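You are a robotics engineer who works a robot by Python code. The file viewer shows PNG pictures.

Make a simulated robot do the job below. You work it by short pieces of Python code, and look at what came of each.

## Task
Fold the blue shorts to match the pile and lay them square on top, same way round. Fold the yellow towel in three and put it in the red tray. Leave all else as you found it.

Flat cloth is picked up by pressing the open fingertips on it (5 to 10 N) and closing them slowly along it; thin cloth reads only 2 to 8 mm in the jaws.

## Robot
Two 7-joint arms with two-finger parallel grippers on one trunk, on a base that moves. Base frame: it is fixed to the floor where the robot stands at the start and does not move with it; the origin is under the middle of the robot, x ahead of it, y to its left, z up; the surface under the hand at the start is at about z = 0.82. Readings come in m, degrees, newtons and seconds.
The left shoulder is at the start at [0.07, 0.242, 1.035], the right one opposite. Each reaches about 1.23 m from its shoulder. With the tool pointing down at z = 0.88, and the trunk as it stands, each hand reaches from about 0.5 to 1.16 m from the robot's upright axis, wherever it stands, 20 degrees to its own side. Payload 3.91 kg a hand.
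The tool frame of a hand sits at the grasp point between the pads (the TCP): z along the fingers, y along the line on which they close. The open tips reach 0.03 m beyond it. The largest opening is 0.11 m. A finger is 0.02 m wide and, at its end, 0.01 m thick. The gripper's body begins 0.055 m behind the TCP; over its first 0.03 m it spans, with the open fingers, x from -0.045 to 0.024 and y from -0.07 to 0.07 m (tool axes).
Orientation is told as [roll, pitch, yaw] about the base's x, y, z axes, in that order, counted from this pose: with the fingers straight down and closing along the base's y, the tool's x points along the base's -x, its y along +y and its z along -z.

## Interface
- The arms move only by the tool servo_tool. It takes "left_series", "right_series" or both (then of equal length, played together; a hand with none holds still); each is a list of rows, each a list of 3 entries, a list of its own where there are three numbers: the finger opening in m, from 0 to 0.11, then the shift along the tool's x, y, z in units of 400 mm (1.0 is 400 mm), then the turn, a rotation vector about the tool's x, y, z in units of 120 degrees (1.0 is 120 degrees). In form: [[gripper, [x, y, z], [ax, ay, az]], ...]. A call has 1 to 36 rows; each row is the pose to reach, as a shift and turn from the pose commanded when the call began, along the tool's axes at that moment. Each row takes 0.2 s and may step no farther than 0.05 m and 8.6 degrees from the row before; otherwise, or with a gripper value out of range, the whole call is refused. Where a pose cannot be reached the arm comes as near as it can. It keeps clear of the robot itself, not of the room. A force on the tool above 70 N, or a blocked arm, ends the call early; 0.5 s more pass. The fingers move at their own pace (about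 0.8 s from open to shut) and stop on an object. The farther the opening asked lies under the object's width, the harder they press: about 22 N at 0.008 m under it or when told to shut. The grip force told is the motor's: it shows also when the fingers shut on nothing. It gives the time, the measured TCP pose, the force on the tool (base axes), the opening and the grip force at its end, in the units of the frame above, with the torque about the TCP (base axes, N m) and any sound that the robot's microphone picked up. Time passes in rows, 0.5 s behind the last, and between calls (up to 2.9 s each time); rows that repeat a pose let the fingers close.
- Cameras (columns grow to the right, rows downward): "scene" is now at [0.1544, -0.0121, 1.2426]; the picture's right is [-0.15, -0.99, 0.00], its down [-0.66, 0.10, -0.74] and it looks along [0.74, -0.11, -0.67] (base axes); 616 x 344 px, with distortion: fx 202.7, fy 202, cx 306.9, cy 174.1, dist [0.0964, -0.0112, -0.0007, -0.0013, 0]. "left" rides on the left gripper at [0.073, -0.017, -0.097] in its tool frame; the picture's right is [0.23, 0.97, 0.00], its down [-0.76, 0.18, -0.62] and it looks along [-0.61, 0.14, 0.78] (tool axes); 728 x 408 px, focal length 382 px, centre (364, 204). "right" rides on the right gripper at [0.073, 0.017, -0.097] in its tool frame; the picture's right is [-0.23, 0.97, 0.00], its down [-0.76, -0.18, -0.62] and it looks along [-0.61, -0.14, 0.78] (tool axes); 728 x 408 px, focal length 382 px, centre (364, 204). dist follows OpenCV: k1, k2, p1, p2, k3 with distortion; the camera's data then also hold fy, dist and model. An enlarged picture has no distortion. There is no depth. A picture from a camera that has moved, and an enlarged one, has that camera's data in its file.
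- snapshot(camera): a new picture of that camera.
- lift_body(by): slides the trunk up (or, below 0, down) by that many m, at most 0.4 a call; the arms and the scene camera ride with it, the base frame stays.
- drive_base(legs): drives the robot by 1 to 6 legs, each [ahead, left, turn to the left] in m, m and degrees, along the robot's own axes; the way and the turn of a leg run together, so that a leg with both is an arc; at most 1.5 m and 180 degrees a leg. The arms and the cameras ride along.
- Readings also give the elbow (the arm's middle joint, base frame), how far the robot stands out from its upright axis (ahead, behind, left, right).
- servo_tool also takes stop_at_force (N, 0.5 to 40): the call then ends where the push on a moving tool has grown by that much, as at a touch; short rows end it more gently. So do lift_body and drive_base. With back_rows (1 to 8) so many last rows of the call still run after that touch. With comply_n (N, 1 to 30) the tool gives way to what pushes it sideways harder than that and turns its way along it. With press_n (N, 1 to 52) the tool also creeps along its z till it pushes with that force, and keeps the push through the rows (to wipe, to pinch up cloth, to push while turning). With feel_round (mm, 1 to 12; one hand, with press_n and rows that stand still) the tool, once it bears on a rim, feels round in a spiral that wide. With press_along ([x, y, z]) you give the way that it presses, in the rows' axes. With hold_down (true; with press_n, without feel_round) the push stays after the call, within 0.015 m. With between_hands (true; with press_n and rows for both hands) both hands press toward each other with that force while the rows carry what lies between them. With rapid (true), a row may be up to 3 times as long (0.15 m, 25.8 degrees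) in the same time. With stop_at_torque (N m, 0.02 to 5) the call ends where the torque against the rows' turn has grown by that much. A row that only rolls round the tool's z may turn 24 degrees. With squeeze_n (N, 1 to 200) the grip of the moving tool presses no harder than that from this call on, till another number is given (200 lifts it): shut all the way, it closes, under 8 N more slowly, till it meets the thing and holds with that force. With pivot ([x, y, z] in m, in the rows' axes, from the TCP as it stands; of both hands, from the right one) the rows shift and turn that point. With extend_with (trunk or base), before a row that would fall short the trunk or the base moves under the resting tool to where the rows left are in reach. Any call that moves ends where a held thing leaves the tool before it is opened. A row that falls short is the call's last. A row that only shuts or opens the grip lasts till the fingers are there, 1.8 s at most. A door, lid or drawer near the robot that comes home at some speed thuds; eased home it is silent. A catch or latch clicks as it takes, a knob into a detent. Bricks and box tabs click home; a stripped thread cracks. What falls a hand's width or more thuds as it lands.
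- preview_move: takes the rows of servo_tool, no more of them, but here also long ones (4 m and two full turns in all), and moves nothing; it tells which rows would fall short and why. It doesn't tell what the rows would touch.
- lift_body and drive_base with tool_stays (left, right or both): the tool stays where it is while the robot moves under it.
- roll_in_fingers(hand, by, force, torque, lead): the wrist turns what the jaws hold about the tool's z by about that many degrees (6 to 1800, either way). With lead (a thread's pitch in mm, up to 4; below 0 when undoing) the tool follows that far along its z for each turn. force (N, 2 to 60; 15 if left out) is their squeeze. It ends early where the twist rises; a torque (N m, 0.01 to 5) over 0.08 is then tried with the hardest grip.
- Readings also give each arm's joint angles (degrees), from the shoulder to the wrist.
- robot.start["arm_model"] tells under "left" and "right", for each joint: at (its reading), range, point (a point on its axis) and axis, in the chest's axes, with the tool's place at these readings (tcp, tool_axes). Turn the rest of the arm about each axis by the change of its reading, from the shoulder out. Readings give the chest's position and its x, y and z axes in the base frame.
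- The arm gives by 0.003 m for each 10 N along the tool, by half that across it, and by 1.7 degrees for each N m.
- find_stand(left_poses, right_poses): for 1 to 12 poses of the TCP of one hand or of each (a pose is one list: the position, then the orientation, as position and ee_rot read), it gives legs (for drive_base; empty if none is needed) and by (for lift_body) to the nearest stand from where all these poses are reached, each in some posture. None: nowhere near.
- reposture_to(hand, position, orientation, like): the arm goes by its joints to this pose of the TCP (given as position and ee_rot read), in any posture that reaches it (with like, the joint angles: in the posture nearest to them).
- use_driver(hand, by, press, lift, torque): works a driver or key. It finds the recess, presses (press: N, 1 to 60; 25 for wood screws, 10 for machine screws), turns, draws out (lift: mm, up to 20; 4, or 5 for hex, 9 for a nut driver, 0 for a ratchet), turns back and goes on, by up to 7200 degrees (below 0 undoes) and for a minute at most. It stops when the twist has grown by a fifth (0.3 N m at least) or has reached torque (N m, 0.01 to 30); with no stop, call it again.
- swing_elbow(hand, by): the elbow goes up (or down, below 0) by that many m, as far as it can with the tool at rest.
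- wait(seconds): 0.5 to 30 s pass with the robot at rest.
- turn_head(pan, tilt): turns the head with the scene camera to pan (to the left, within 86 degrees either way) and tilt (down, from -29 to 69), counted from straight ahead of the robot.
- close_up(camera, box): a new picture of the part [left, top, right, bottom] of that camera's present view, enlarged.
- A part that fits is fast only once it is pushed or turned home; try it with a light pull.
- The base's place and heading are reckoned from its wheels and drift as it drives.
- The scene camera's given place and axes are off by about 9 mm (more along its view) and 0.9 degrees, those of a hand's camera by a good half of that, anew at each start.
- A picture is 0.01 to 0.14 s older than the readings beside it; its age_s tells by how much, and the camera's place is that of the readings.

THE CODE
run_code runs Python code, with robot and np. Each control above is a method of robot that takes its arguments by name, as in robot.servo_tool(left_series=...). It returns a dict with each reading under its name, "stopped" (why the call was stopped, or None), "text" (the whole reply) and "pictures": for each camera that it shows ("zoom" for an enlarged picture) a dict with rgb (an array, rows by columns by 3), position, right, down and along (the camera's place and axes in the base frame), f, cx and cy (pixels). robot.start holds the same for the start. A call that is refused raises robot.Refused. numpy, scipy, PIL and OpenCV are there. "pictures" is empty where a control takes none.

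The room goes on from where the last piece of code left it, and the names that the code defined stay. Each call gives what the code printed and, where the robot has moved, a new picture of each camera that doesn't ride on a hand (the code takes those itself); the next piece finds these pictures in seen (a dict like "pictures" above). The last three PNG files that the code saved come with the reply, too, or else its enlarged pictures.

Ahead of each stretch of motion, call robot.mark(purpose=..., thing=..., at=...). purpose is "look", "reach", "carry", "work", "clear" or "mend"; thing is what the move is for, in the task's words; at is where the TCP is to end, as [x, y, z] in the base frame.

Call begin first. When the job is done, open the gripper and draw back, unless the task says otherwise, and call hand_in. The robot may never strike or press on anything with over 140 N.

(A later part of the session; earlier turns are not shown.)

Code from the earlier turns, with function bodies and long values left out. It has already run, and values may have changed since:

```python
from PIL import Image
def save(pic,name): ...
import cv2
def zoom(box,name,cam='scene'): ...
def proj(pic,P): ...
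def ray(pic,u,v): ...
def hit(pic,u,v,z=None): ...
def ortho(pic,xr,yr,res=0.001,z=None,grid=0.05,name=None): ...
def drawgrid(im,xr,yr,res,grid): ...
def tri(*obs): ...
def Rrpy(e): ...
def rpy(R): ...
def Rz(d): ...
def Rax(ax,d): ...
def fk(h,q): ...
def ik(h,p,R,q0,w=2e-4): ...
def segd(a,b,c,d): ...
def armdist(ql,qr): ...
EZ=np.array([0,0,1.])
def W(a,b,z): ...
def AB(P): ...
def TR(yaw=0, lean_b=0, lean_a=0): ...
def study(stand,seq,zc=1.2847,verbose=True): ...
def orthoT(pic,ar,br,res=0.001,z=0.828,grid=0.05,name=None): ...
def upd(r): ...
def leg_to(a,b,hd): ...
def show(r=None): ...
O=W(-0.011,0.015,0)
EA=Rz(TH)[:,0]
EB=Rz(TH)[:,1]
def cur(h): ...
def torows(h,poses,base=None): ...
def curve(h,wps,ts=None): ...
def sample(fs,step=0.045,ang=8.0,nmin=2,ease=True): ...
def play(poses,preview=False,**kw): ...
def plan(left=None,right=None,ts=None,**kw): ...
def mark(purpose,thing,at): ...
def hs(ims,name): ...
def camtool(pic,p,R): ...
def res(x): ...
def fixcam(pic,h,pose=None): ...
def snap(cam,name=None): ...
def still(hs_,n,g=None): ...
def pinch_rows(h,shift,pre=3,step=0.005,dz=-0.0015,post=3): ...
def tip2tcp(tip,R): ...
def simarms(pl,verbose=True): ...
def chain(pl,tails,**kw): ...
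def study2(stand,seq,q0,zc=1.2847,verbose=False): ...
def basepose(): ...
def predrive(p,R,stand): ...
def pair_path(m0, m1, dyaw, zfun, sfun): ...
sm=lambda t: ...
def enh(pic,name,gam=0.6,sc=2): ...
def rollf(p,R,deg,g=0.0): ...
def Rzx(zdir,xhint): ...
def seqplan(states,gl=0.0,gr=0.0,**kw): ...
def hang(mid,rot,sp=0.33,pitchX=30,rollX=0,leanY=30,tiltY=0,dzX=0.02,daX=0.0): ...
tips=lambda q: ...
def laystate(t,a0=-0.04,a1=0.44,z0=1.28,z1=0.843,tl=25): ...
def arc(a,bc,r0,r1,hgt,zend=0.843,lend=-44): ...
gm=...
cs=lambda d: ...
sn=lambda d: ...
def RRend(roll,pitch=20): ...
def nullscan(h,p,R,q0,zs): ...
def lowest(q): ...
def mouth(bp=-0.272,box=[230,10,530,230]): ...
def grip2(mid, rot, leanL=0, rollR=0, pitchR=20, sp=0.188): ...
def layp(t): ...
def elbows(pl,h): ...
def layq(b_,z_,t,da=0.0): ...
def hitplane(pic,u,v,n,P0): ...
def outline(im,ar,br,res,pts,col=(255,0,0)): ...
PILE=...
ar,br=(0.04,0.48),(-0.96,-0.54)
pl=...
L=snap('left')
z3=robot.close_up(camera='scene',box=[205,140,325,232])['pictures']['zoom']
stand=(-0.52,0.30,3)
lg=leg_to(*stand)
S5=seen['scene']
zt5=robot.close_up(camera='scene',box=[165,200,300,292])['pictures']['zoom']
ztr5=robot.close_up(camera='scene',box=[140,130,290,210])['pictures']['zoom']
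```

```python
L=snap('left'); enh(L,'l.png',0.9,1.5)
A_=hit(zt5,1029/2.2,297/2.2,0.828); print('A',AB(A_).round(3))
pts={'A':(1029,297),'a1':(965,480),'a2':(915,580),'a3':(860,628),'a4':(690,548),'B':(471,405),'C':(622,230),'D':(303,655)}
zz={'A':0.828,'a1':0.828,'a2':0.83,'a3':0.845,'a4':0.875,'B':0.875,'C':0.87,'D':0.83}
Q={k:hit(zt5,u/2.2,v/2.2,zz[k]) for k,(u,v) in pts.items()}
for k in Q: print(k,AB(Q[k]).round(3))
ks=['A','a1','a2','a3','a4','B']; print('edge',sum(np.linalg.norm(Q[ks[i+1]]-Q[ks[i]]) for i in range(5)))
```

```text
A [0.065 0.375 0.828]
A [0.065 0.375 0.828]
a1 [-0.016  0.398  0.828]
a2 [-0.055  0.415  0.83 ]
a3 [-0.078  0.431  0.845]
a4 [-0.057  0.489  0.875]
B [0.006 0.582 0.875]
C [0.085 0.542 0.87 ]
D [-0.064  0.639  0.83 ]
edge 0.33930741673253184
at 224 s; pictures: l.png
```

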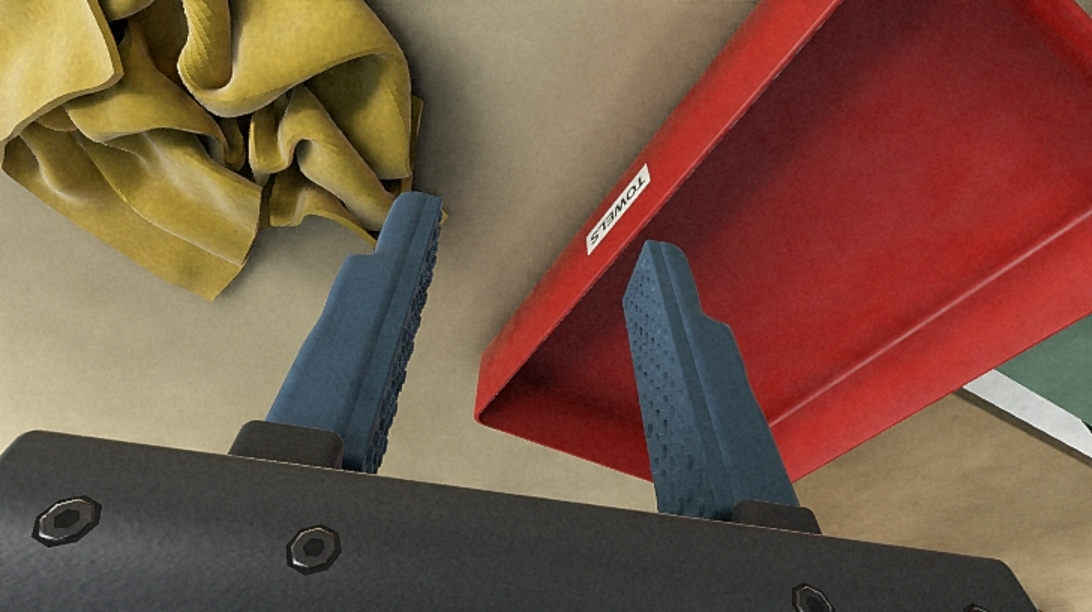

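```python
zl=fixcam(robot.close_up(camera='left',box=[0,0,220,125])['pictures']['zoom'],'left'); enh(zl,'zl.png',0.8,1.7)
print('A',AB(tri((L,212/1.5,301/1.5),(zt5,1029/2.2,297/2.2))[0]).round(3),AB(hit(L,212/1.5,301/1.5,0.828)).round(3))
print('B',AB(tri((L,120/1.5,78/1.5),(zt5,471/2.2,405/2.2))[0]).round(3),tri((L,120/1.5,78/1.5),(zt5,471/2.2,405/2.2))[1])
print('C',AB(tri((L,260/1.5,186/1.5),(zt5,622/2.2,230/2.2))[0]).round(3))
print('fold by B',AB(tri((L,215/1.5,120/1.5),(zt5,548/2.2,338/2.2))[0]).round(3))
print('a3',AB(tri((L,3/1.5,160/1.5),(zt5,870/2.2,625/2.2))[0]).round(3))
zb=robot.close_up(camera='scene',box=[190,232,250,272])['pictures']['zoom']; enh(zb,'t.png',0.9,2)
```

```text
A [0.066 0.374 0.829] [0.067 0.372 0.828]
B [0.006 0.577 0.882] [0.0043 0.0043]
C [0.082 0.541 0.874]
fold by B [0.045 0.564 0.861]
a3 [-0.072  0.432  0.829]
at 224 s; pictures: zl.png, t.png
```

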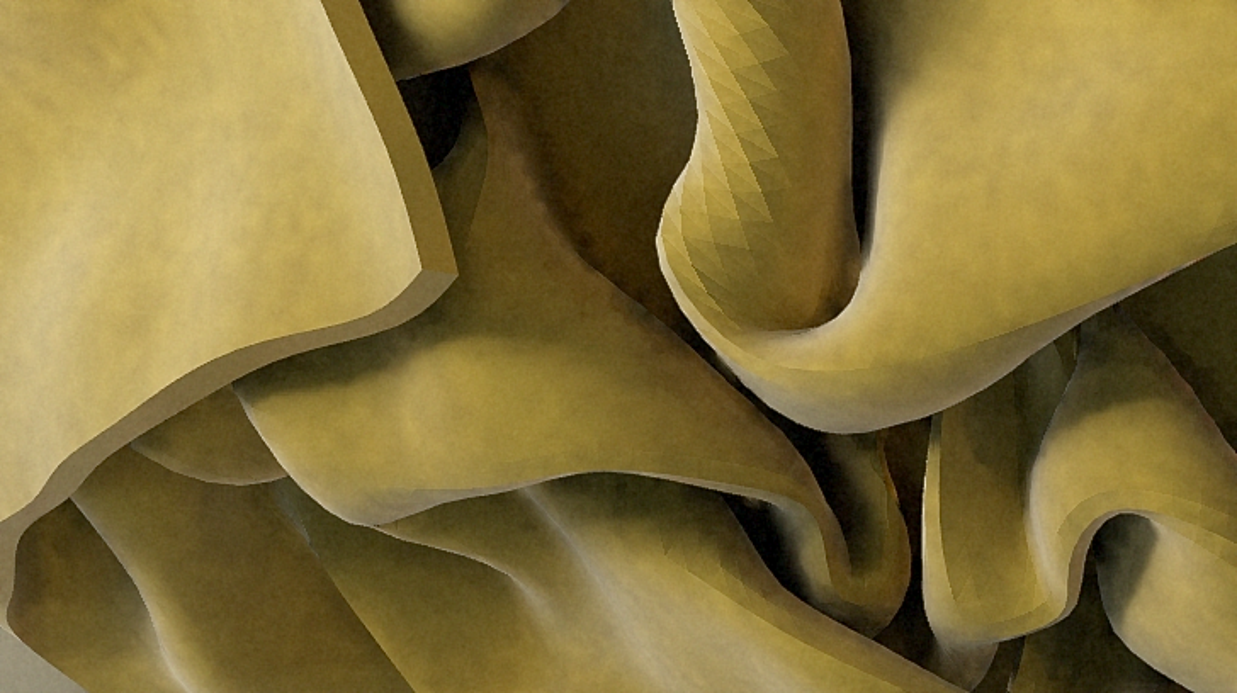

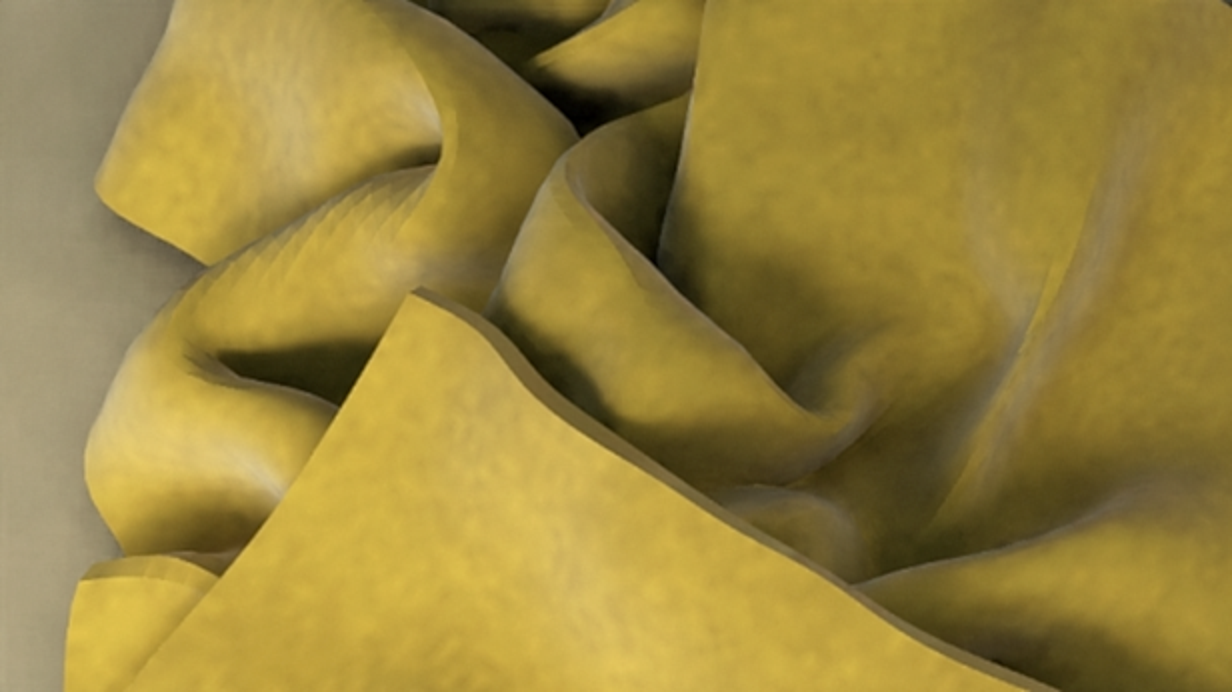

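```python
RA=TR(168.5,-4); cA=0.2*EA+0.98*EB
fB=-sn(43)*(0.993*EA+0.12*EB)-cs(43)*EZ
RB=Rzx(fB,EB)
PB=W(0.006,0.579,0.880)
preB=PB-0.045*fB-0.03*fB
pl=plan(left=[(W(0.14,0.62,1.0),Rzx(-sn(25)*EA-cs(25)*EZ,EB+0.1*EA),0.045),(preB,RB,0.042)],right=[(W(0.10,0.30,1.02),TR(85,-2),0.048),(W(0.049,0.396,0.915),RA,0.048)])
print(len(pl['left'])); simarms(pl); r=play(pl,preview=True)
if 'every row' in r['text']:
    mark('reach','yellow towel',W(0.049,0.396,0.852)); play(pl)
    L=snap('left'); enh(L,'l.png',0.8,1.5); Rr=snap('right'); enh(Rr,'r.png',0.9,1.2)
    z3=robot.close_up(camera='scene',box=[170,180,320,290])['pictures']['zoom']; enh(z3,'s3.png',0.9,2)
```

```text
22
err 0.0 dist [0.49 0.49 0.47 0.45 0.43 0.41 0.39 0.37 0.35 0.33 0.32 0.3  0.29 0.27
 0.26 0.25 0.23 0.22 0.21 0.2  0.19 0.19] [ 76.  52. -96. 108. 114. -99. -35.] [ 77.  27. -98. 119.  73. -80. -71.]
every row is in reach
t 229.7 stopped None base [-0.508  0.303] 3.6 chest z 1.2855
left abz [0.0568 0.5872 0.9343] rpy [-42.8, -3.5, -73.6] F [0.7, -1.2, -1.9] M [0.06, 0.22, -0.11] w 0.0429 gf 0.1 q [ 77.  52. -96. 109. 114. -98. -35.] elb [-0.13  0.98  1.2 ]
right abz [0.0488 0.3979 0.9145] rpy [-3.7, -0.7, -178.1] F [-0.1, 0.0, -0.1] M [-0.01, -0.01, -0.01] w 0.0488 gf 0.1 q [ 77.  27. -97. 120.  72. -81. -70.] elb [ 0.07 -0.11  1.17]
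left joints allow a turn about the tool's z of: [140.0, -220.0]
right joints allow a turn about the tool's z of: [260.0, -100.0]
at 230 s; pictures: scene, l.png, r.png, s3.png
```

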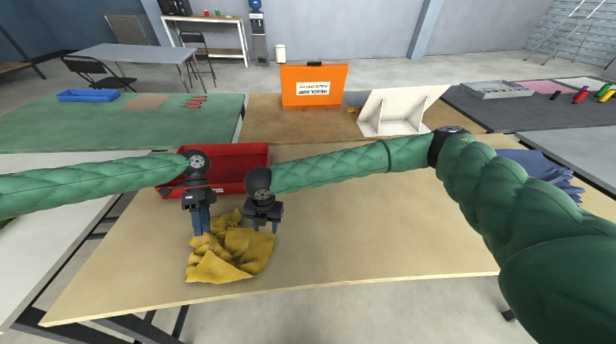

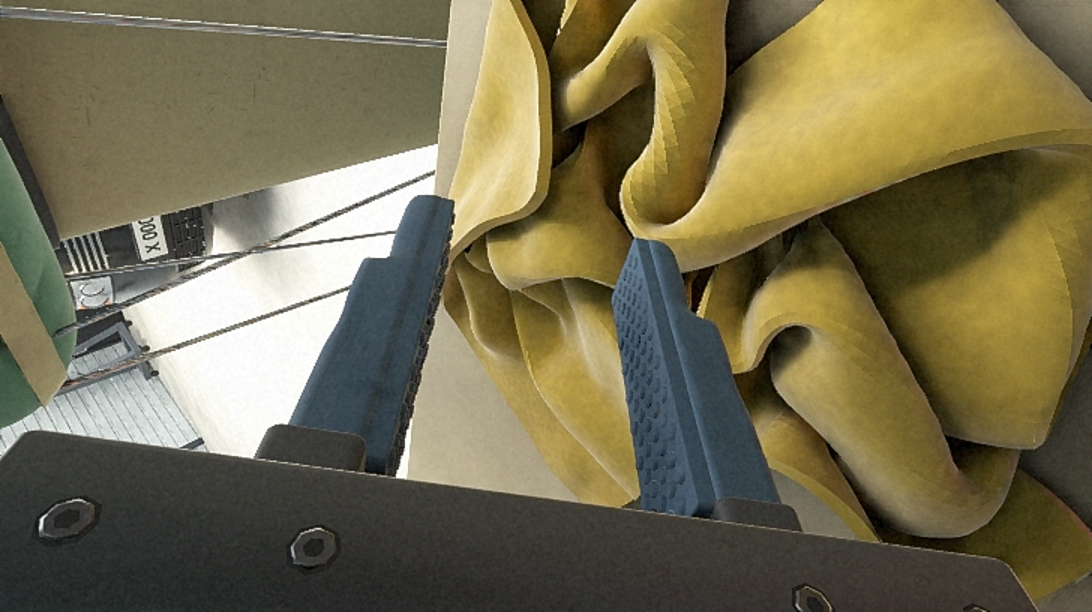

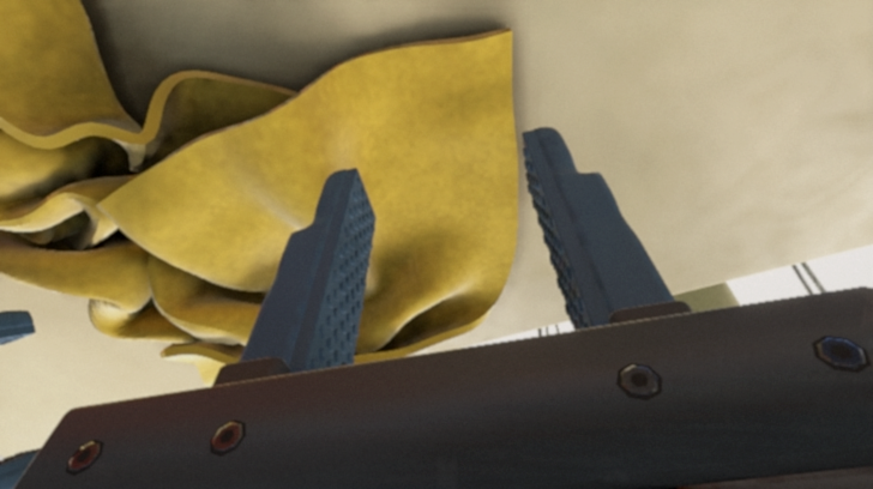

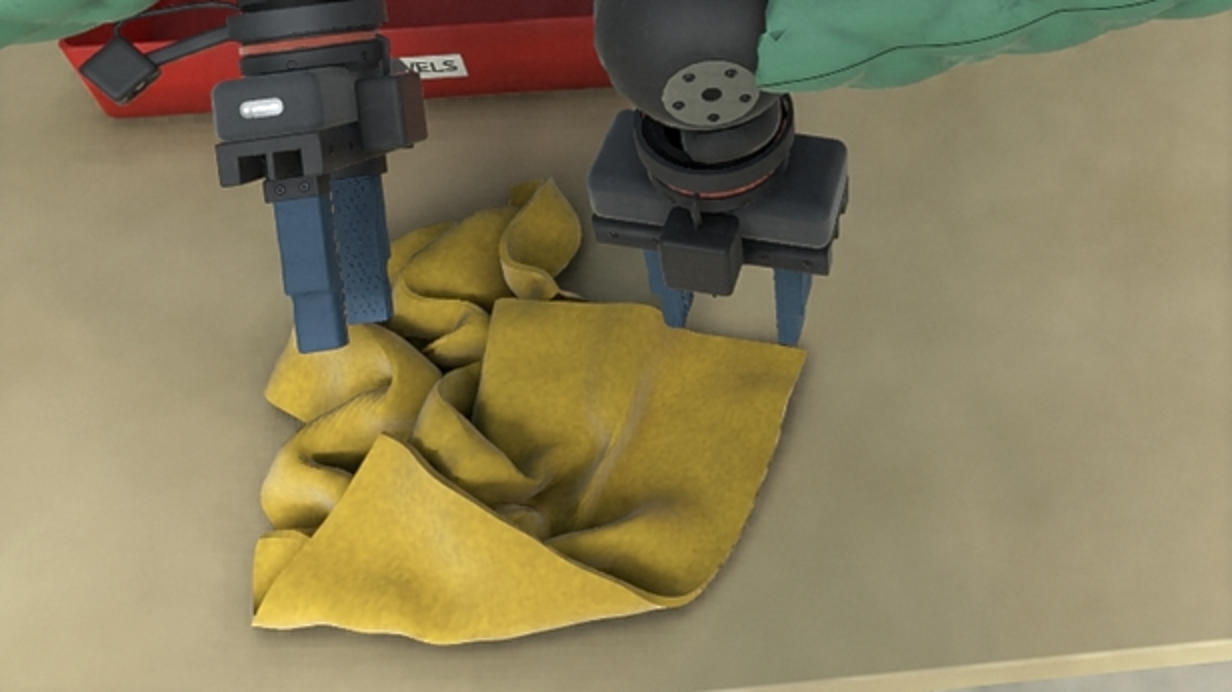

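```python
PB,e=tri((L,543/1.5,192/1.5),(z3,384/2,435/2)); print('B',AB(PB).round(3),e)
print('lip',AB(tri((L,626/1.5,205/1.5),(z3,388/2,380/2))[0]).round(3))
print('A',AB(hit(Rr,512/1.2,29/1.2,0.828)).round(3),AB(tri((Rr,512/1.2,29/1.2),(z3,806/2,349/2))[0]).round(3),'short edge',AB(hit(Rr,516/1.2,130/1.2,0.826)).round(3),'long edge',AB(hit(Rr,400/1.2,48/1.2,0.83)).round(3))
im=cv2.resize(np.asarray(L['rgb']).astype(np.uint8),None,fx=2,fy=2,interpolation=cv2.INTER_CUBIC)
p,R=cur('left')
def fingers(im,pic,p,R,g_,sc=2,col=(255,0,0)):
    for s_ in (-1,1):
        q=np.array([proj(pic,p+R@np.array([x,s_*(g_/2+y),0.03]))[0]*sc for x,y in ((0.01,0),(-0.01,0),(-0.01,0.01),(0.01,0.01))]).astype(np.int32)
        cv2.polylines(im,[q],True,col,1)
tgt=PB-0.003*R[:,1]*0
for d_,col in ((-0.03,(255,0,0)),(-0.015,(0,0,255)),(0.0,(0,160,0))): fingers(im,L,tgt+d_*fB,RB,0.036,col=col)
Image.fromarray(im[0:560,400:1200]).save('l.png')
```

```text
B [0.006 0.578 0.877] [0.0034 0.0034]
lip [0.036 0.587 0.875]
A [0.063 0.367 0.828] [0.064 0.371 0.832] short edge [0.024 0.378 0.826] long edge [0.075 0.407 0.83 ]
at 230 s; pictures: l.png
```

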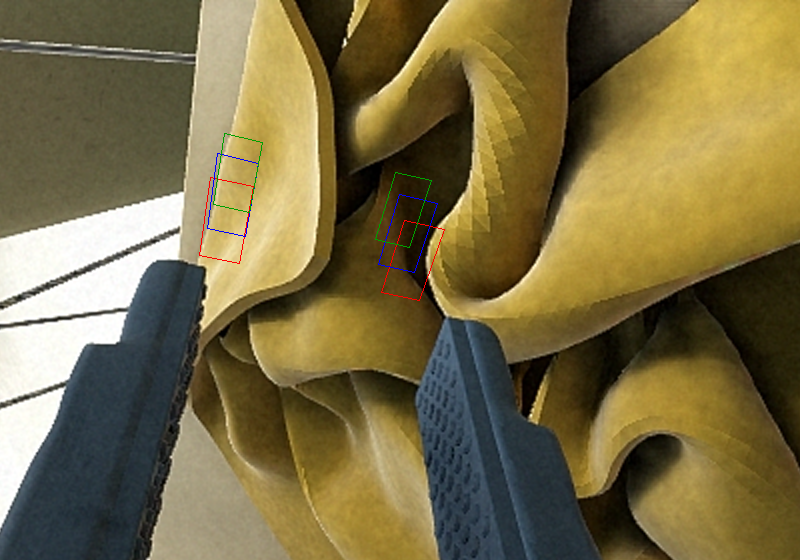

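```python
nB=RB[:,1]*np.sign(RB[2,1]); tgt=PB+0.004*nB+0.002*fB
pl=plan(left=[(tgt-0.035*fB,RB,0.036),(tgt,RB,0.036)],right=[(W(0.047,0.394,0.885),RA,0.048),(W(0.046,0.392,0.858),RA,0.048)],step=0.02)
pl['left']+=[(tgt,RB,g_) for g_ in (0.026,0.016,0.006,0,0,0)]; pl['right']+=[pl['right'][-1]]*6
mark('reach','yellow towel',tgt); play(pl)
mark('work','yellow towel',W(0.049,0.409,0.852))
play({'right':pinch_rows('right',0.017*cA,pre=6,post=2)},press_n=6)
L=snap('left'); enh(L,'l.png',0.8,1.3); Rr=snap('right'); enh(Rr,'r.png',0.9,1.2)
z3=robot.close_up(camera='scene',box=[170,195,320,295])['pictures']['zoom']; enh(z3,'s3.png',0.9,2)
```

```text
t 232.9 stopped None base [-0.508  0.303] 3.6 chest z 1.2853
left abz [0.0018 0.5778 0.8787] rpy [-42.9, -3.4, -73.0] F [0.7, -1.2, -1.4] M [0.09, 0.18, -0.08] w 0.0036 gf 21.7 q [ 72.  54. -98. 114. 109. -93. -32.] elb [-0.15  0.99  1.17]
right abz [0.0462 0.3917 0.8577] rpy [-4.1, -0.9, -178.1] F [-0.2, 0.3, -0.2] M [-0.04, -0.03, 0.0] w 0.0488 gf 0.1 q [  74.   27. -100.  118.   68.  -77.  -71.] elb [ 0.07 -0.12  1.14]
left joints allow a turn about the tool's z of: [140.0, -210.0]
right joints allow a turn about the tool's z of: [270.0, -110.0]
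t 236.8 stopped None base [-0.508  0.303] 3.6 chest z 1.2852
left abz [0.0017 0.5778 0.8787] rpy [-42.9, -3.4, -73.0] F [0.6, -1.1, -1.4] M [0.09, 0.16, -0.07] w 0.0036 gf 22.4 q [ 72.  54. -98. 114. 109. -93. -32.] elb [-0.15  0.99  1.17]
right abz [0.0486 0.4087 0.8534] rpy [-3.9, -0.8, -178.0] F [-0.2, -0.9, 4.1] M [0.07, -0.04, -0.03] w 0.0058 gf 16.4 q [  73.   25. -100.  116.   68.  -78.  -71.] elb [ 0.07 -0.1   1.14]
right joints allow a turn about the tool's z of: [270.0, -110.0]
at 237 s; pictures: scene, l.png, r.png, s3.png
```

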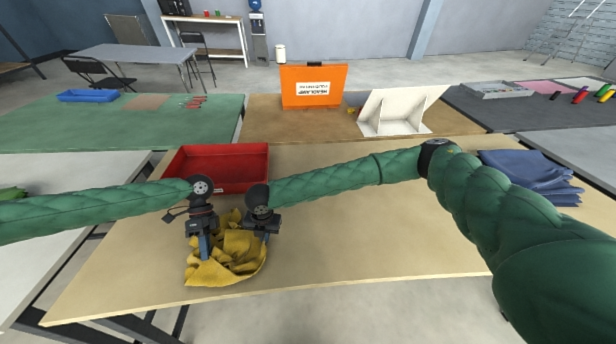

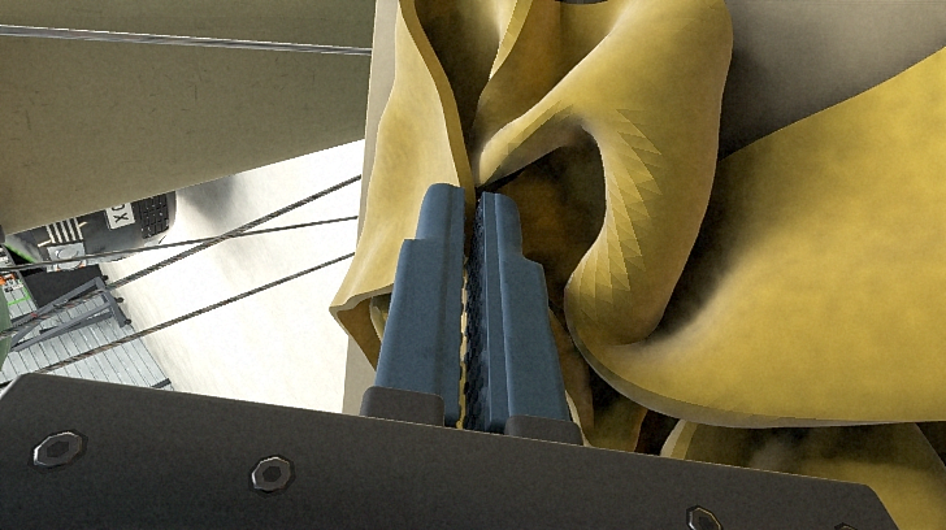

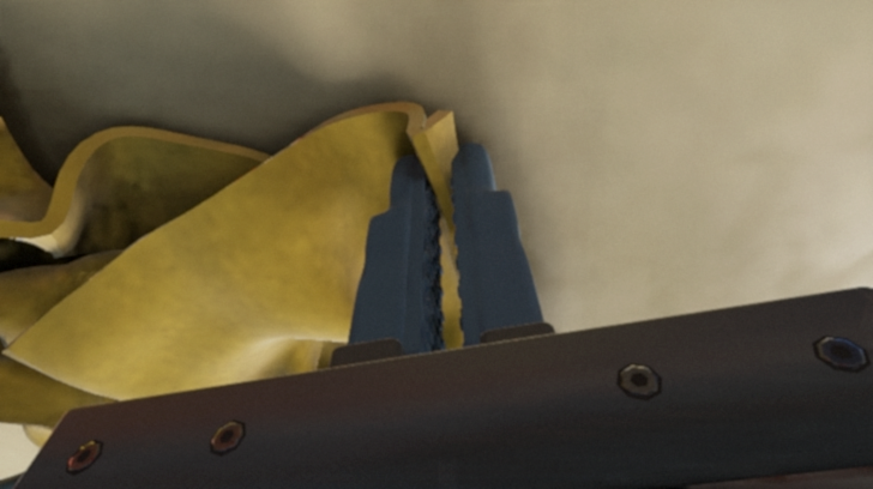

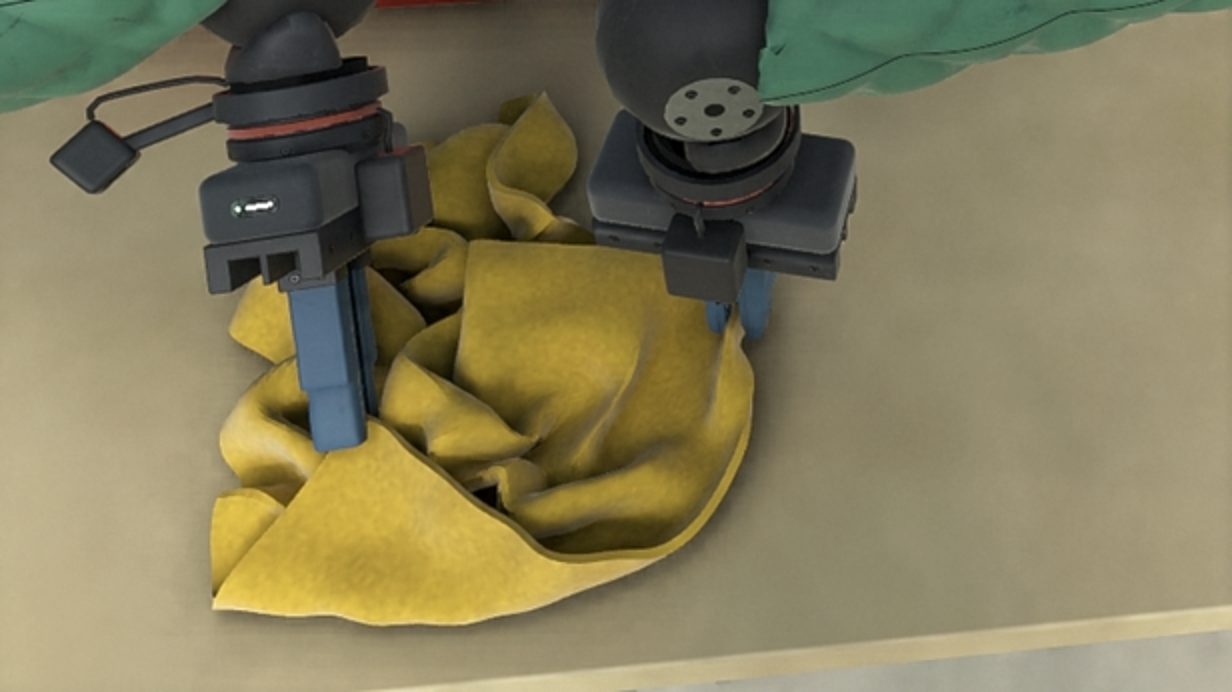

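```python
zb=robot.close_up(camera='scene',box=[210,250,255,280])['pictures']['zoom']; enh(zb,'t.png',0.5,1.3)
def tgrip(mid,sp,lean=0,tiltL=40,tiltR=15):
    # tips of both hands on a line along b; lean>0: hands lean away from the robot
    out=[]
    for s_,tl_ in ((1,tiltL),(-1,tiltR)):
        R=Rax(EB,lean)@Rax(EA,-s_*tl_)@TR(-90*s_)
        out.append((tip2tcp(mid+s_*sp/2*EB,R),R))
    return tuple(out)
st=[tgrip(W(0.03,0.47,1.0),0.21,lean=15,tiltL=10,tiltR=0),tgrip(W(0.10,0.36,1.2),0.26,lean=-10,tiltL=35,tiltR=15),tgrip(W(0.2,0.25,1.36),0.275,lean=-30,tiltL=40,tiltR=20)]
st[0]=(st[0][0],(st[0][1][0],TR(130)))
pl=seqplan(st,step=0.035,ang=7); print(len(pl['left'])); simarms(pl); r=play(pl,preview=True)
```

```text
21
err 0.0 dist [0.18 0.18 0.19 0.2  0.2  0.21 0.22 0.23 0.24 0.25 0.26 0.27 0.28 0.29
 0.29 0.3  0.3  0.3  0.3  0.3  0.3 ] [ 95.  48. -70. 117.  96. -61. -32.] [ 95.  61. -64. 121.  90. -83. -30.]
every row is in reach
at 237 s; pictures: scene, t.png
```

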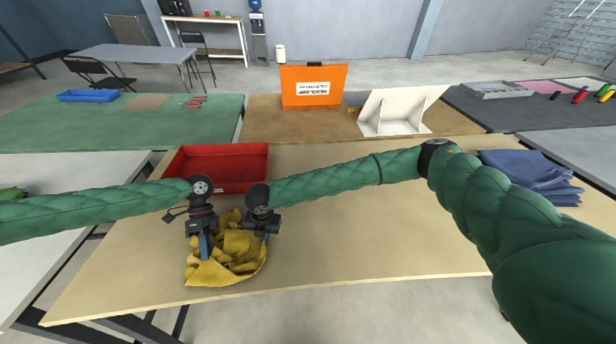

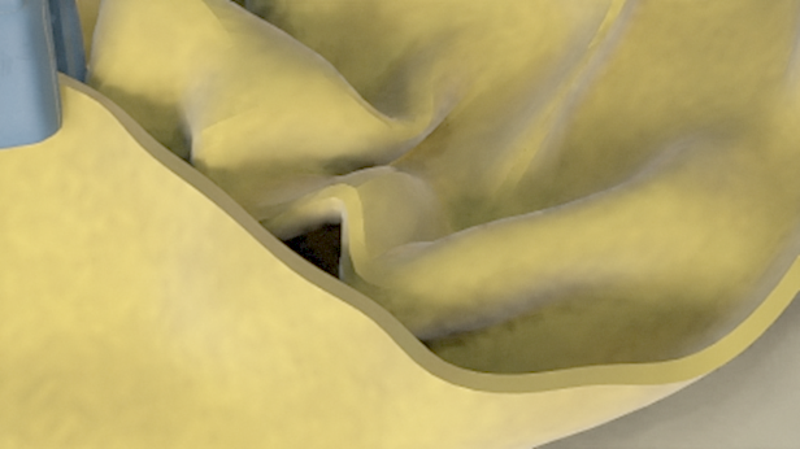

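```python
mark('work','yellow towel',pl['left'][-1][0]); play(pl)
L=snap('left'); Rr=snap('right'); hs([np.asarray(L['rgb'])[:330,150:600],np.asarray(Rr['rgb'])[:330,150:600]],'a.png')
```

```text
t 242.2 stopped None base [-0.508  0.303] 3.6 chest z 1.2852
left abz [0.1877 0.4064 1.3799] rpy [37.0, -33.8, -99.4] F [1.3, 1.1, -0.5] M [-0.14, 0.14, -0.17] w 0.0024 gf 21.0 q [ 96.  48. -70. 118.  96. -61. -31.] elb [-0.1   0.95  1.34]
right abz [0.1867 0.1012 1.3813] rpy [-31.7, -17.3, 113.7] F [-0.5, 0.4, -1.7] M [0.0, -0.07, -0.06] w 0.005 gf 15.0 q [ 94.  61. -62. 122.  90. -84. -29.] elb [-0.11 -0.37  1.32]
left joints allow a turn about the tool's z of: [140.0, -200.0]
right joints allow a turn about the tool's z of: [200.0, -140.0]
at 243 s; pictures: scene, a.png
```

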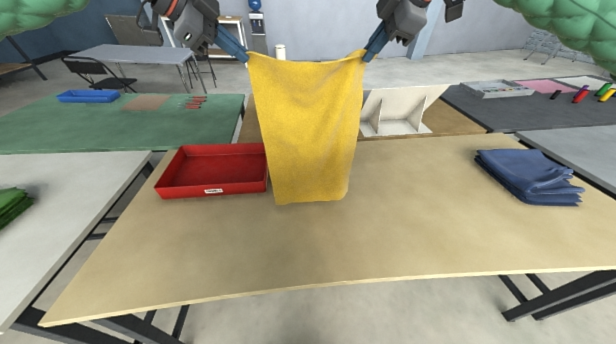

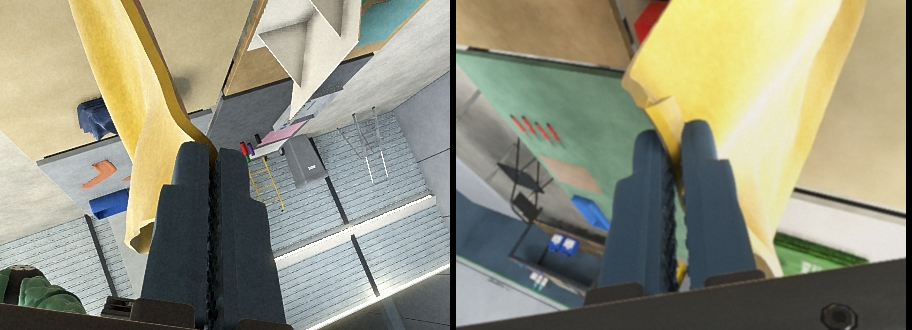

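```python
z3=robot.close_up(camera='scene',box=[190,25,430,215])['pictures']['zoom']; enh(z3,'s3.png',1.0,2.2)
zl=robot.close_up(camera='left',box=[270,80,450,240])['pictures']['zoom']; enh(zl,'zl.png',0.7,1.3)
def orthoV(pic,a_,br,zr,res=0.001):
    Z,B=np.meshgrid(np.arange(zr[1],zr[0],-res),np.arange(br[1],br[0],-res),indexing='ij')
    uv,dz=proj(pic,O+a_*EA+B[...,None]*EB+Z[...,None]*EZ)
    return drawgrid(cv2.remap(np.ascontiguousarray(pic['rgb']).astype(np.uint8),uv[...,0].astype(np.float32),uv[...,1].astype(np.float32),cv2.INTER_CUBIC),zr,br,res,0.05)
Image.fromarray(orthoV(z3,0.205,(0.0,0.5),(0.78,1.45))).save('a.png')
```

```text
at 246 s; pictures: s3.png, zl.png, a.png
```

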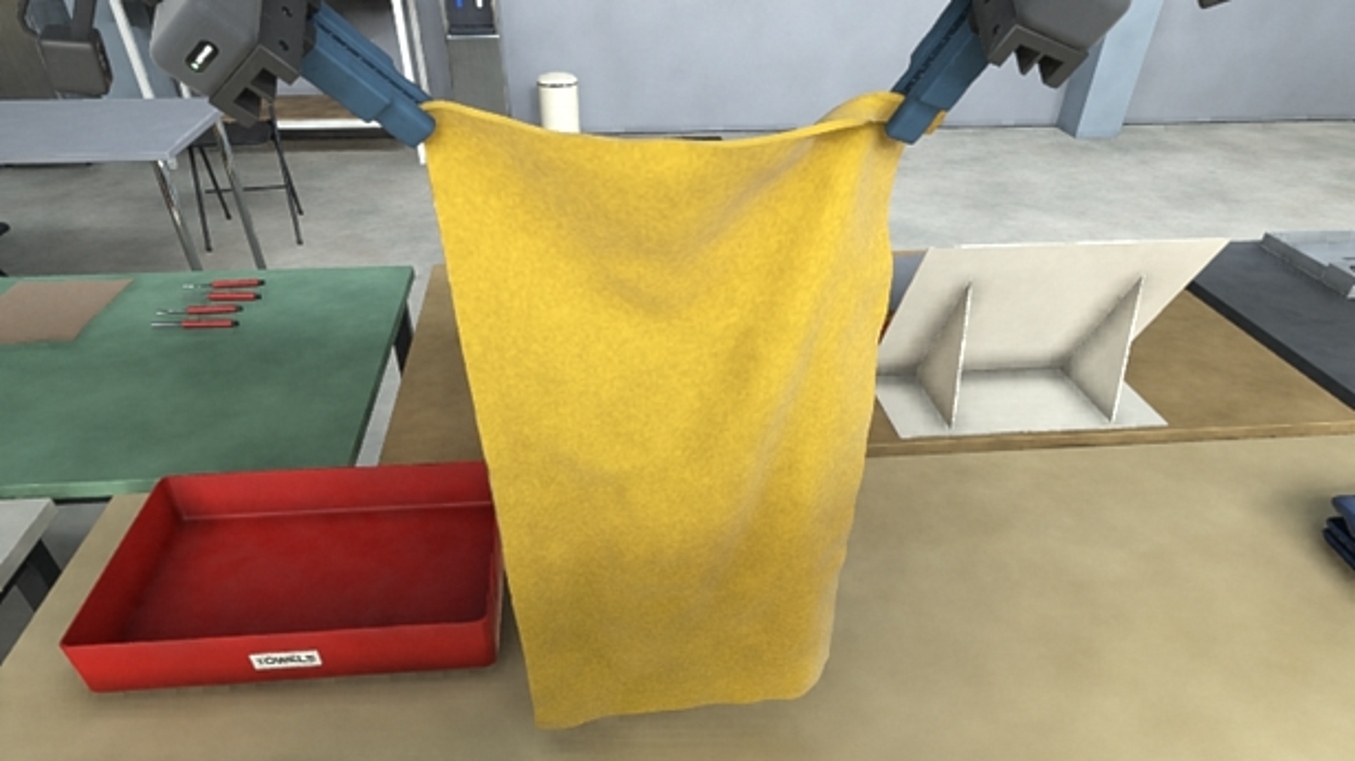

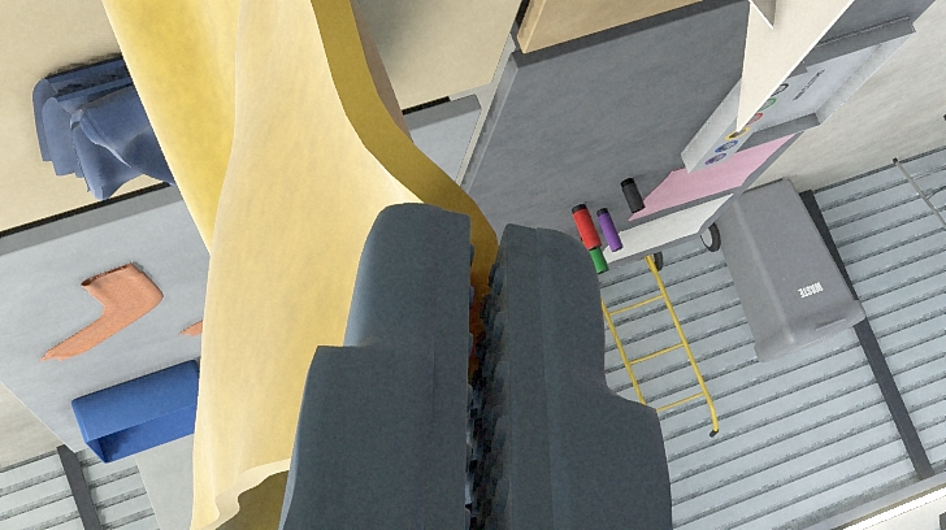

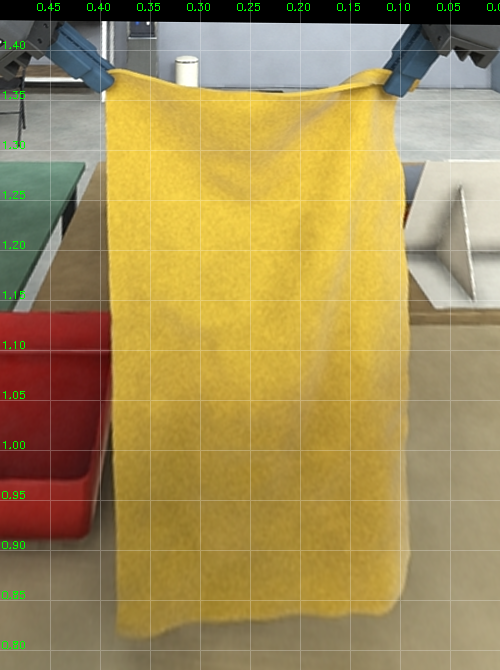

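```python
BT=0.17
st=[tgrip(W(0.33,0.20,1.39),0.277,-30,40,20),tgrip(W(0.45,BT,1.385),0.277,-30,40,20),tgrip(W(0.425,BT,1.352),0.277,-30,40,20),tgrip(W(0.34,BT,1.315),0.277,-30,38,18),tgrip(W(0.18,BT,1.19),0.277,-28,34,15),tgrip(W(0.01,BT,1.02),0.277,-15,30,10)]
pl=seqplan(st,step=0.032,ang=7); print(len(pl['left'])); r=play(pl,preview=True)
if 'every row' in r['text']:
    mark('work','yellow towel',pl['left'][-1][0]); play(pl)
    z3=robot.close_up(camera='scene',box=[230,150,430,285])['pictures']['zoom']; enh(z3,'s3.png',1.0,2)
    Image.fromarray(orthoT(z3,(-0.1,0.55),(-0.1,0.45),res=0.0008,z=0.825)).save('a.png')
```

```text
28
right hand would fall short: row 27, 28 (row 27: joint 4 at its end (1 is at the shoulder); short by 0.005 m and 0.0 degrees; the last pose is in reach with the trunk moved by 0.05 m; with extend_with the robot looks for a place from which the rows are in reach)
at 247 s; pictures: scene
```

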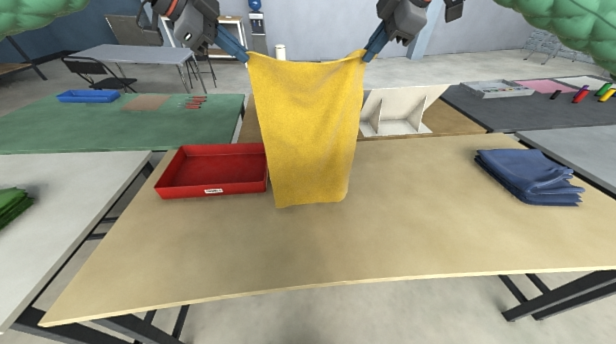

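```python
import inspect
show()
BT=0.17
st=[tgrip(W(0.33,0.20,1.39),0.277,-30,40,20), tgrip(W(0.45,BT,1.385),0.277,-30,40,20), tgrip(W(0.425,BT,1.352),0.277,-30,40,20), tgrip(W(0.34,BT,1.315),0.277,-30,38,18), tgrip(W(0.18,BT,1.19),0.277,-25,34,15), tgrip(W(0.03,BT,1.02),0.277,-5,28,12)]
pl=seqplan(st)
r=play(pl,preview=True)
print(r['text'] if isinstance(r,dict) else r)
p=snap('scene','s0.png')
```

```text
t 242.2 stopped None base [-0.508  0.303] 3.6 chest z 1.2852
left abz [0.1877 0.4064 1.3799] rpy [37.0, -33.8, -99.4] F [1.3, 1.1, -0.5] M [-0.14, 0.14, -0.17] w 0.0024 gf 21.0 q [ 96.  48. -70. 118.  96. -61. -31.] elb [-0.1   0.95  1.34]
right abz [0.1867 0.1012 1.3813] rpy [-31.7, -17.3, 113.7] F [-0.5, 0.4, -1.7] M [0.0, -0.07, -0.06] w 0.005 gf 15.0 q [ 94.  61. -62. 122.  90. -84. -29.] elb [-0.11 -0.37  1.32]
every row is in reach
every row is in reach
at 247 s; pictures: scene, s0.png
```

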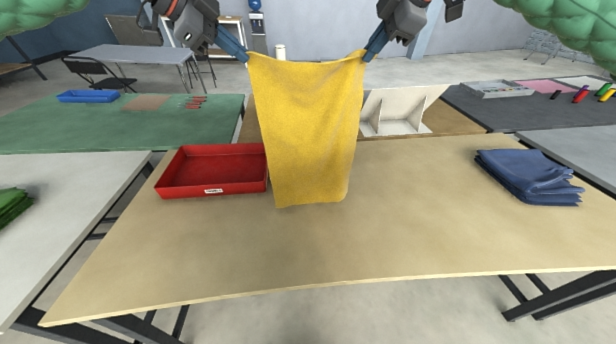

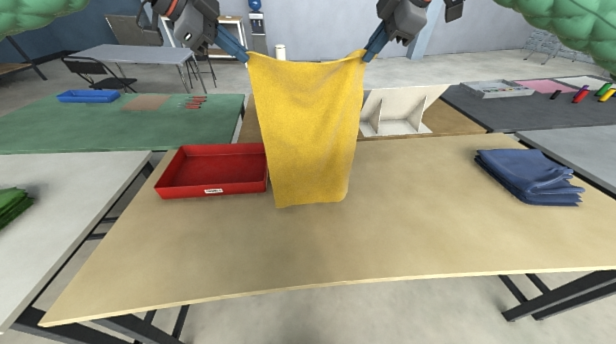

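```python
print(len(pl['left']))
mark('work','yellow towel',st[-1][1][0])
r=play(pl)
p=snap('scene','s0.png')
im=orthoT(p,(-0.15,0.7),(-0.3,0.9),0.0015,0.82,True)
try:
    print(type(im))
    if isinstance(im,np.ndarray): Image.fromarray(im).save('o.png')
    else: im.save('o.png')
except Exception as e: print(e)
```

```text
20
t 251.1 stopped None base [-0.508  0.303] 3.6 chest z 1.2856
left abz [0.0274 0.3221 1.0467] rpy [5.8, -27.7, -79.1] F [1.0, 0.2, 0.0] M [-0.01, 0.08, -0.06] w 0.0024 gf 21.3 q [ 81.  42. -90. 133.  77. -62.  -2.] elb [-0.05  0.91  1.22]
right abz [0.0264 0.0251 1.0493] rpy [-5.1, -12.3, 104.7] F [-0.2, 0.0, -0.5] M [0.02, -0.07, -0.02] w 0.005 gf 14.5 q [ 71.  78. -76. 139.  84. -76. -27.] elb [-0.25 -0.45  1.25]
left joints allow a turn about the tool's z of: [170.0, -180.0]
right joints allow a turn about the tool's z of: [200.0, -140.0]
<class 'numpy.ndarray'>
at 251 s; pictures: scene, s0.png, o.png
```

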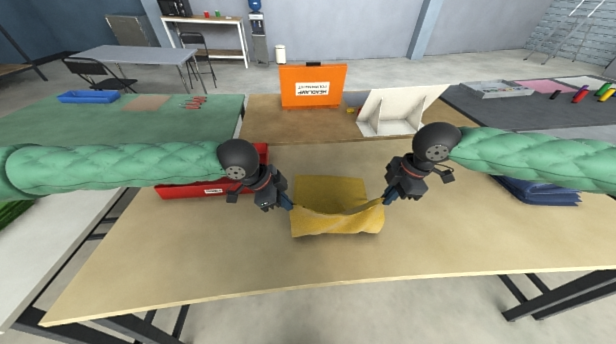

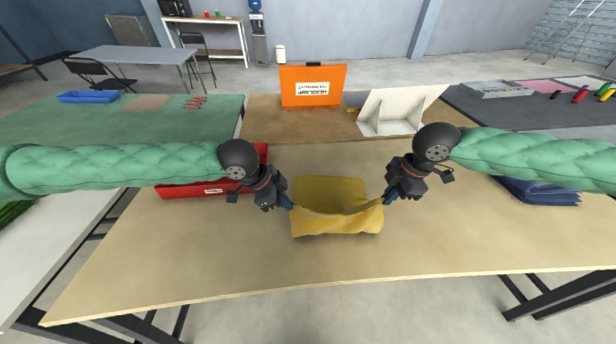

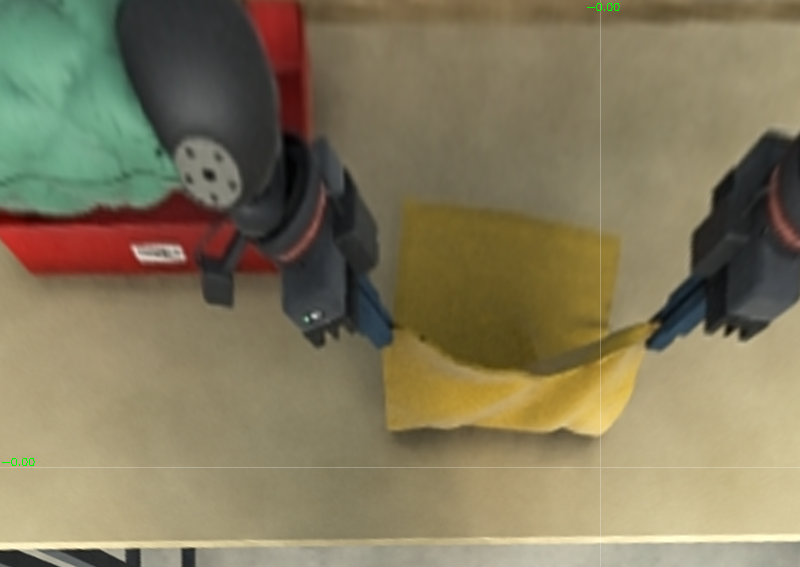

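```python
z=zoom('scene',[260,150,420,250]) if 'zoom' in globals() else None
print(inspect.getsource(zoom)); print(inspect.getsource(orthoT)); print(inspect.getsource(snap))
pl_=snap('left','l.png'); pr_=snap('right','r.png')
```

```text
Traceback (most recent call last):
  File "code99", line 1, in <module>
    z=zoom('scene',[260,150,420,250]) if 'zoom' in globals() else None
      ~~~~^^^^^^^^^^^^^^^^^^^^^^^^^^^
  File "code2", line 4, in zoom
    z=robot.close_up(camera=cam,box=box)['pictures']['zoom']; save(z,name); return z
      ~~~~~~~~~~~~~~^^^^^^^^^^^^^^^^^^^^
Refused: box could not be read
at 251 s; pictures: none, as the robot has not moved
```

```python
try:
    z=robot.close_up(camera='scene',box=[260,160,420,250])['pictures']['zoom']; save(z,'z.png')
except Exception as e: print('err',e)
pl_=snap('left','l.png'); pr_=snap('right','r.png')
```

```text
at 252 s; pictures: z.png, l.png, r.png
```

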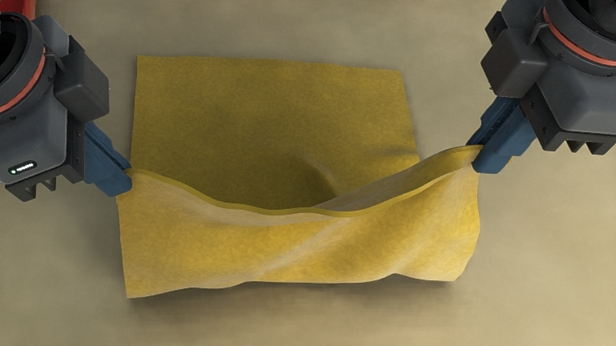

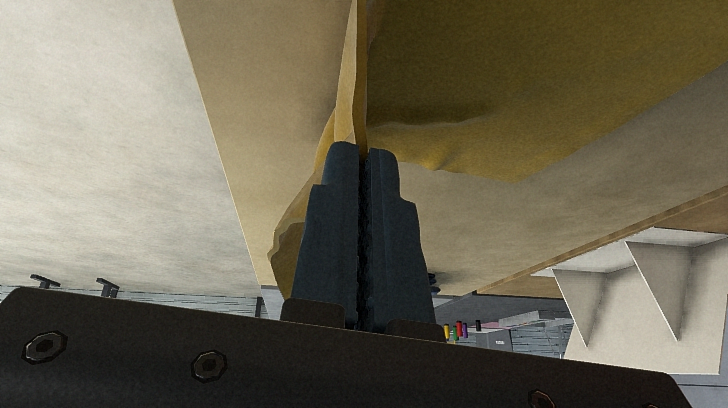

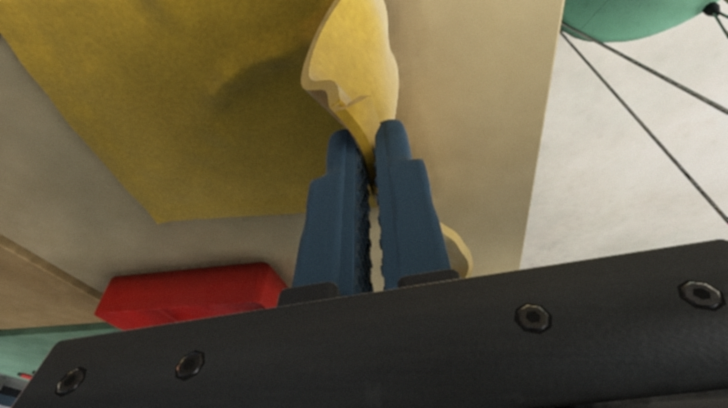

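```python
for n,(u,v) in dict(FL=(138,56),FR=(401,69),FM=(270,59),Lmid=(131,165),Rmid=(418,160),Rm2=(413,125),NL=(127,297),NR=(456,281),NM=(300,282)).items():
    print(n,AB(hit(z,u,v,0.823)).round(3))
print('left cam FR',AB(hit(pl_,513,181,0.823)).round(3), 'right cam FL',AB(hit(pr_,156,222,0.823)).round(3))
print(AB(tips(cur('left')+(0,))) if False else '')
im1=orthoT(z,(-0.05,0.5),(-0.15,0.45),0.001,0.823,0.05)
im2=orthoT(pl_,(-0.05,0.5),(-0.15,0.45),0.001,0.823,0.05)
im3=orthoT(pr_,(-0.05,0.5),(-0.15,0.45),0.001,0.823,0.05)
hs([im1,im2,im3],'o.png')
```

```text
FL [0.395 0.294 0.823]
FR [ 0.343 -0.034  0.823]
FM [0.375 0.127 0.823]
Lmid [0.216 0.309 0.823]
Rmid [ 0.196 -0.009  0.823]
Rm2 [ 0.248 -0.02   0.823]
NL [0.053 0.318 0.823]
NR [0.043 0.    0.823]
NM [0.055 0.151 0.823]
left cam FR [ 0.329 -0.026  0.823] right cam FL [0.398 0.297 0.823]

at 252 s; pictures: o.png
```

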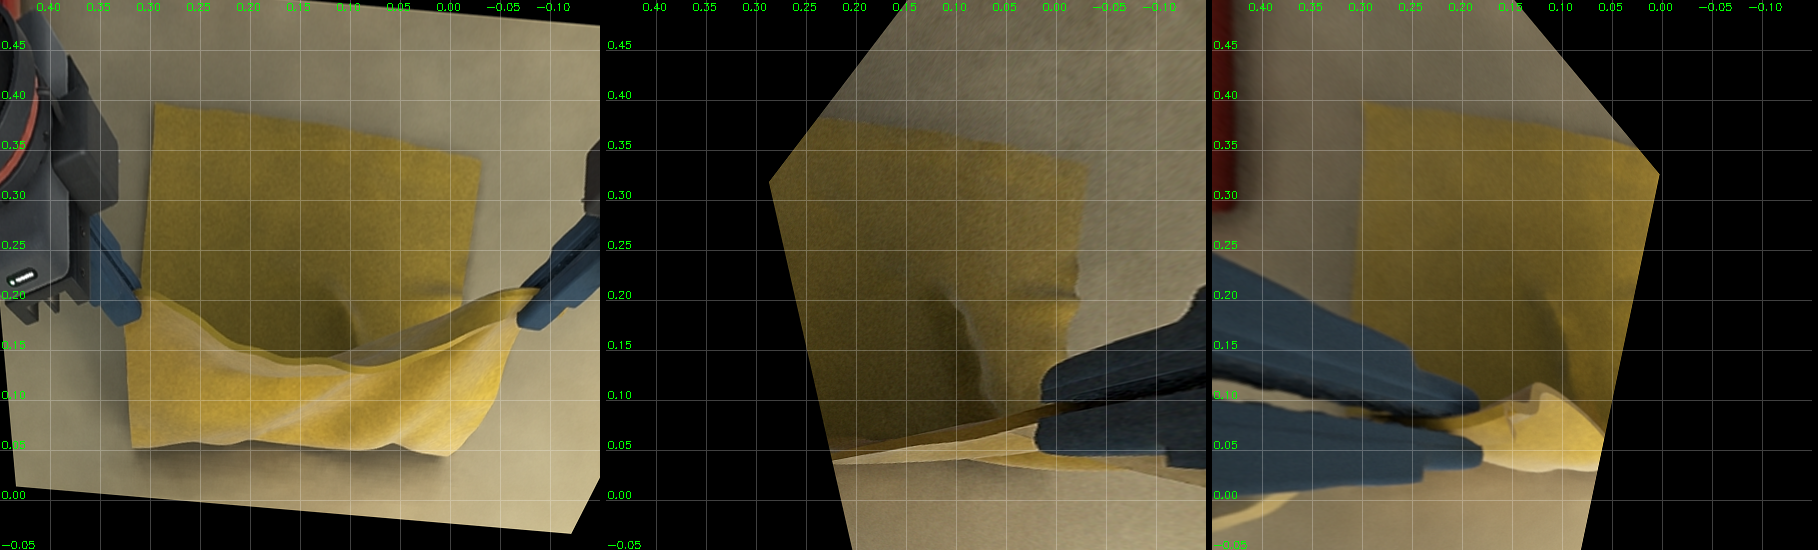

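```python
z2=zoom([335,185,400,240],'z2.png')
z3=zoom([250,0,470,200],'z3.png',cam='right')
z4=zoom([280,185,345,240],'z4.png')
```

```text
at 252 s; pictures: z2.png, z3.png, z4.png
```

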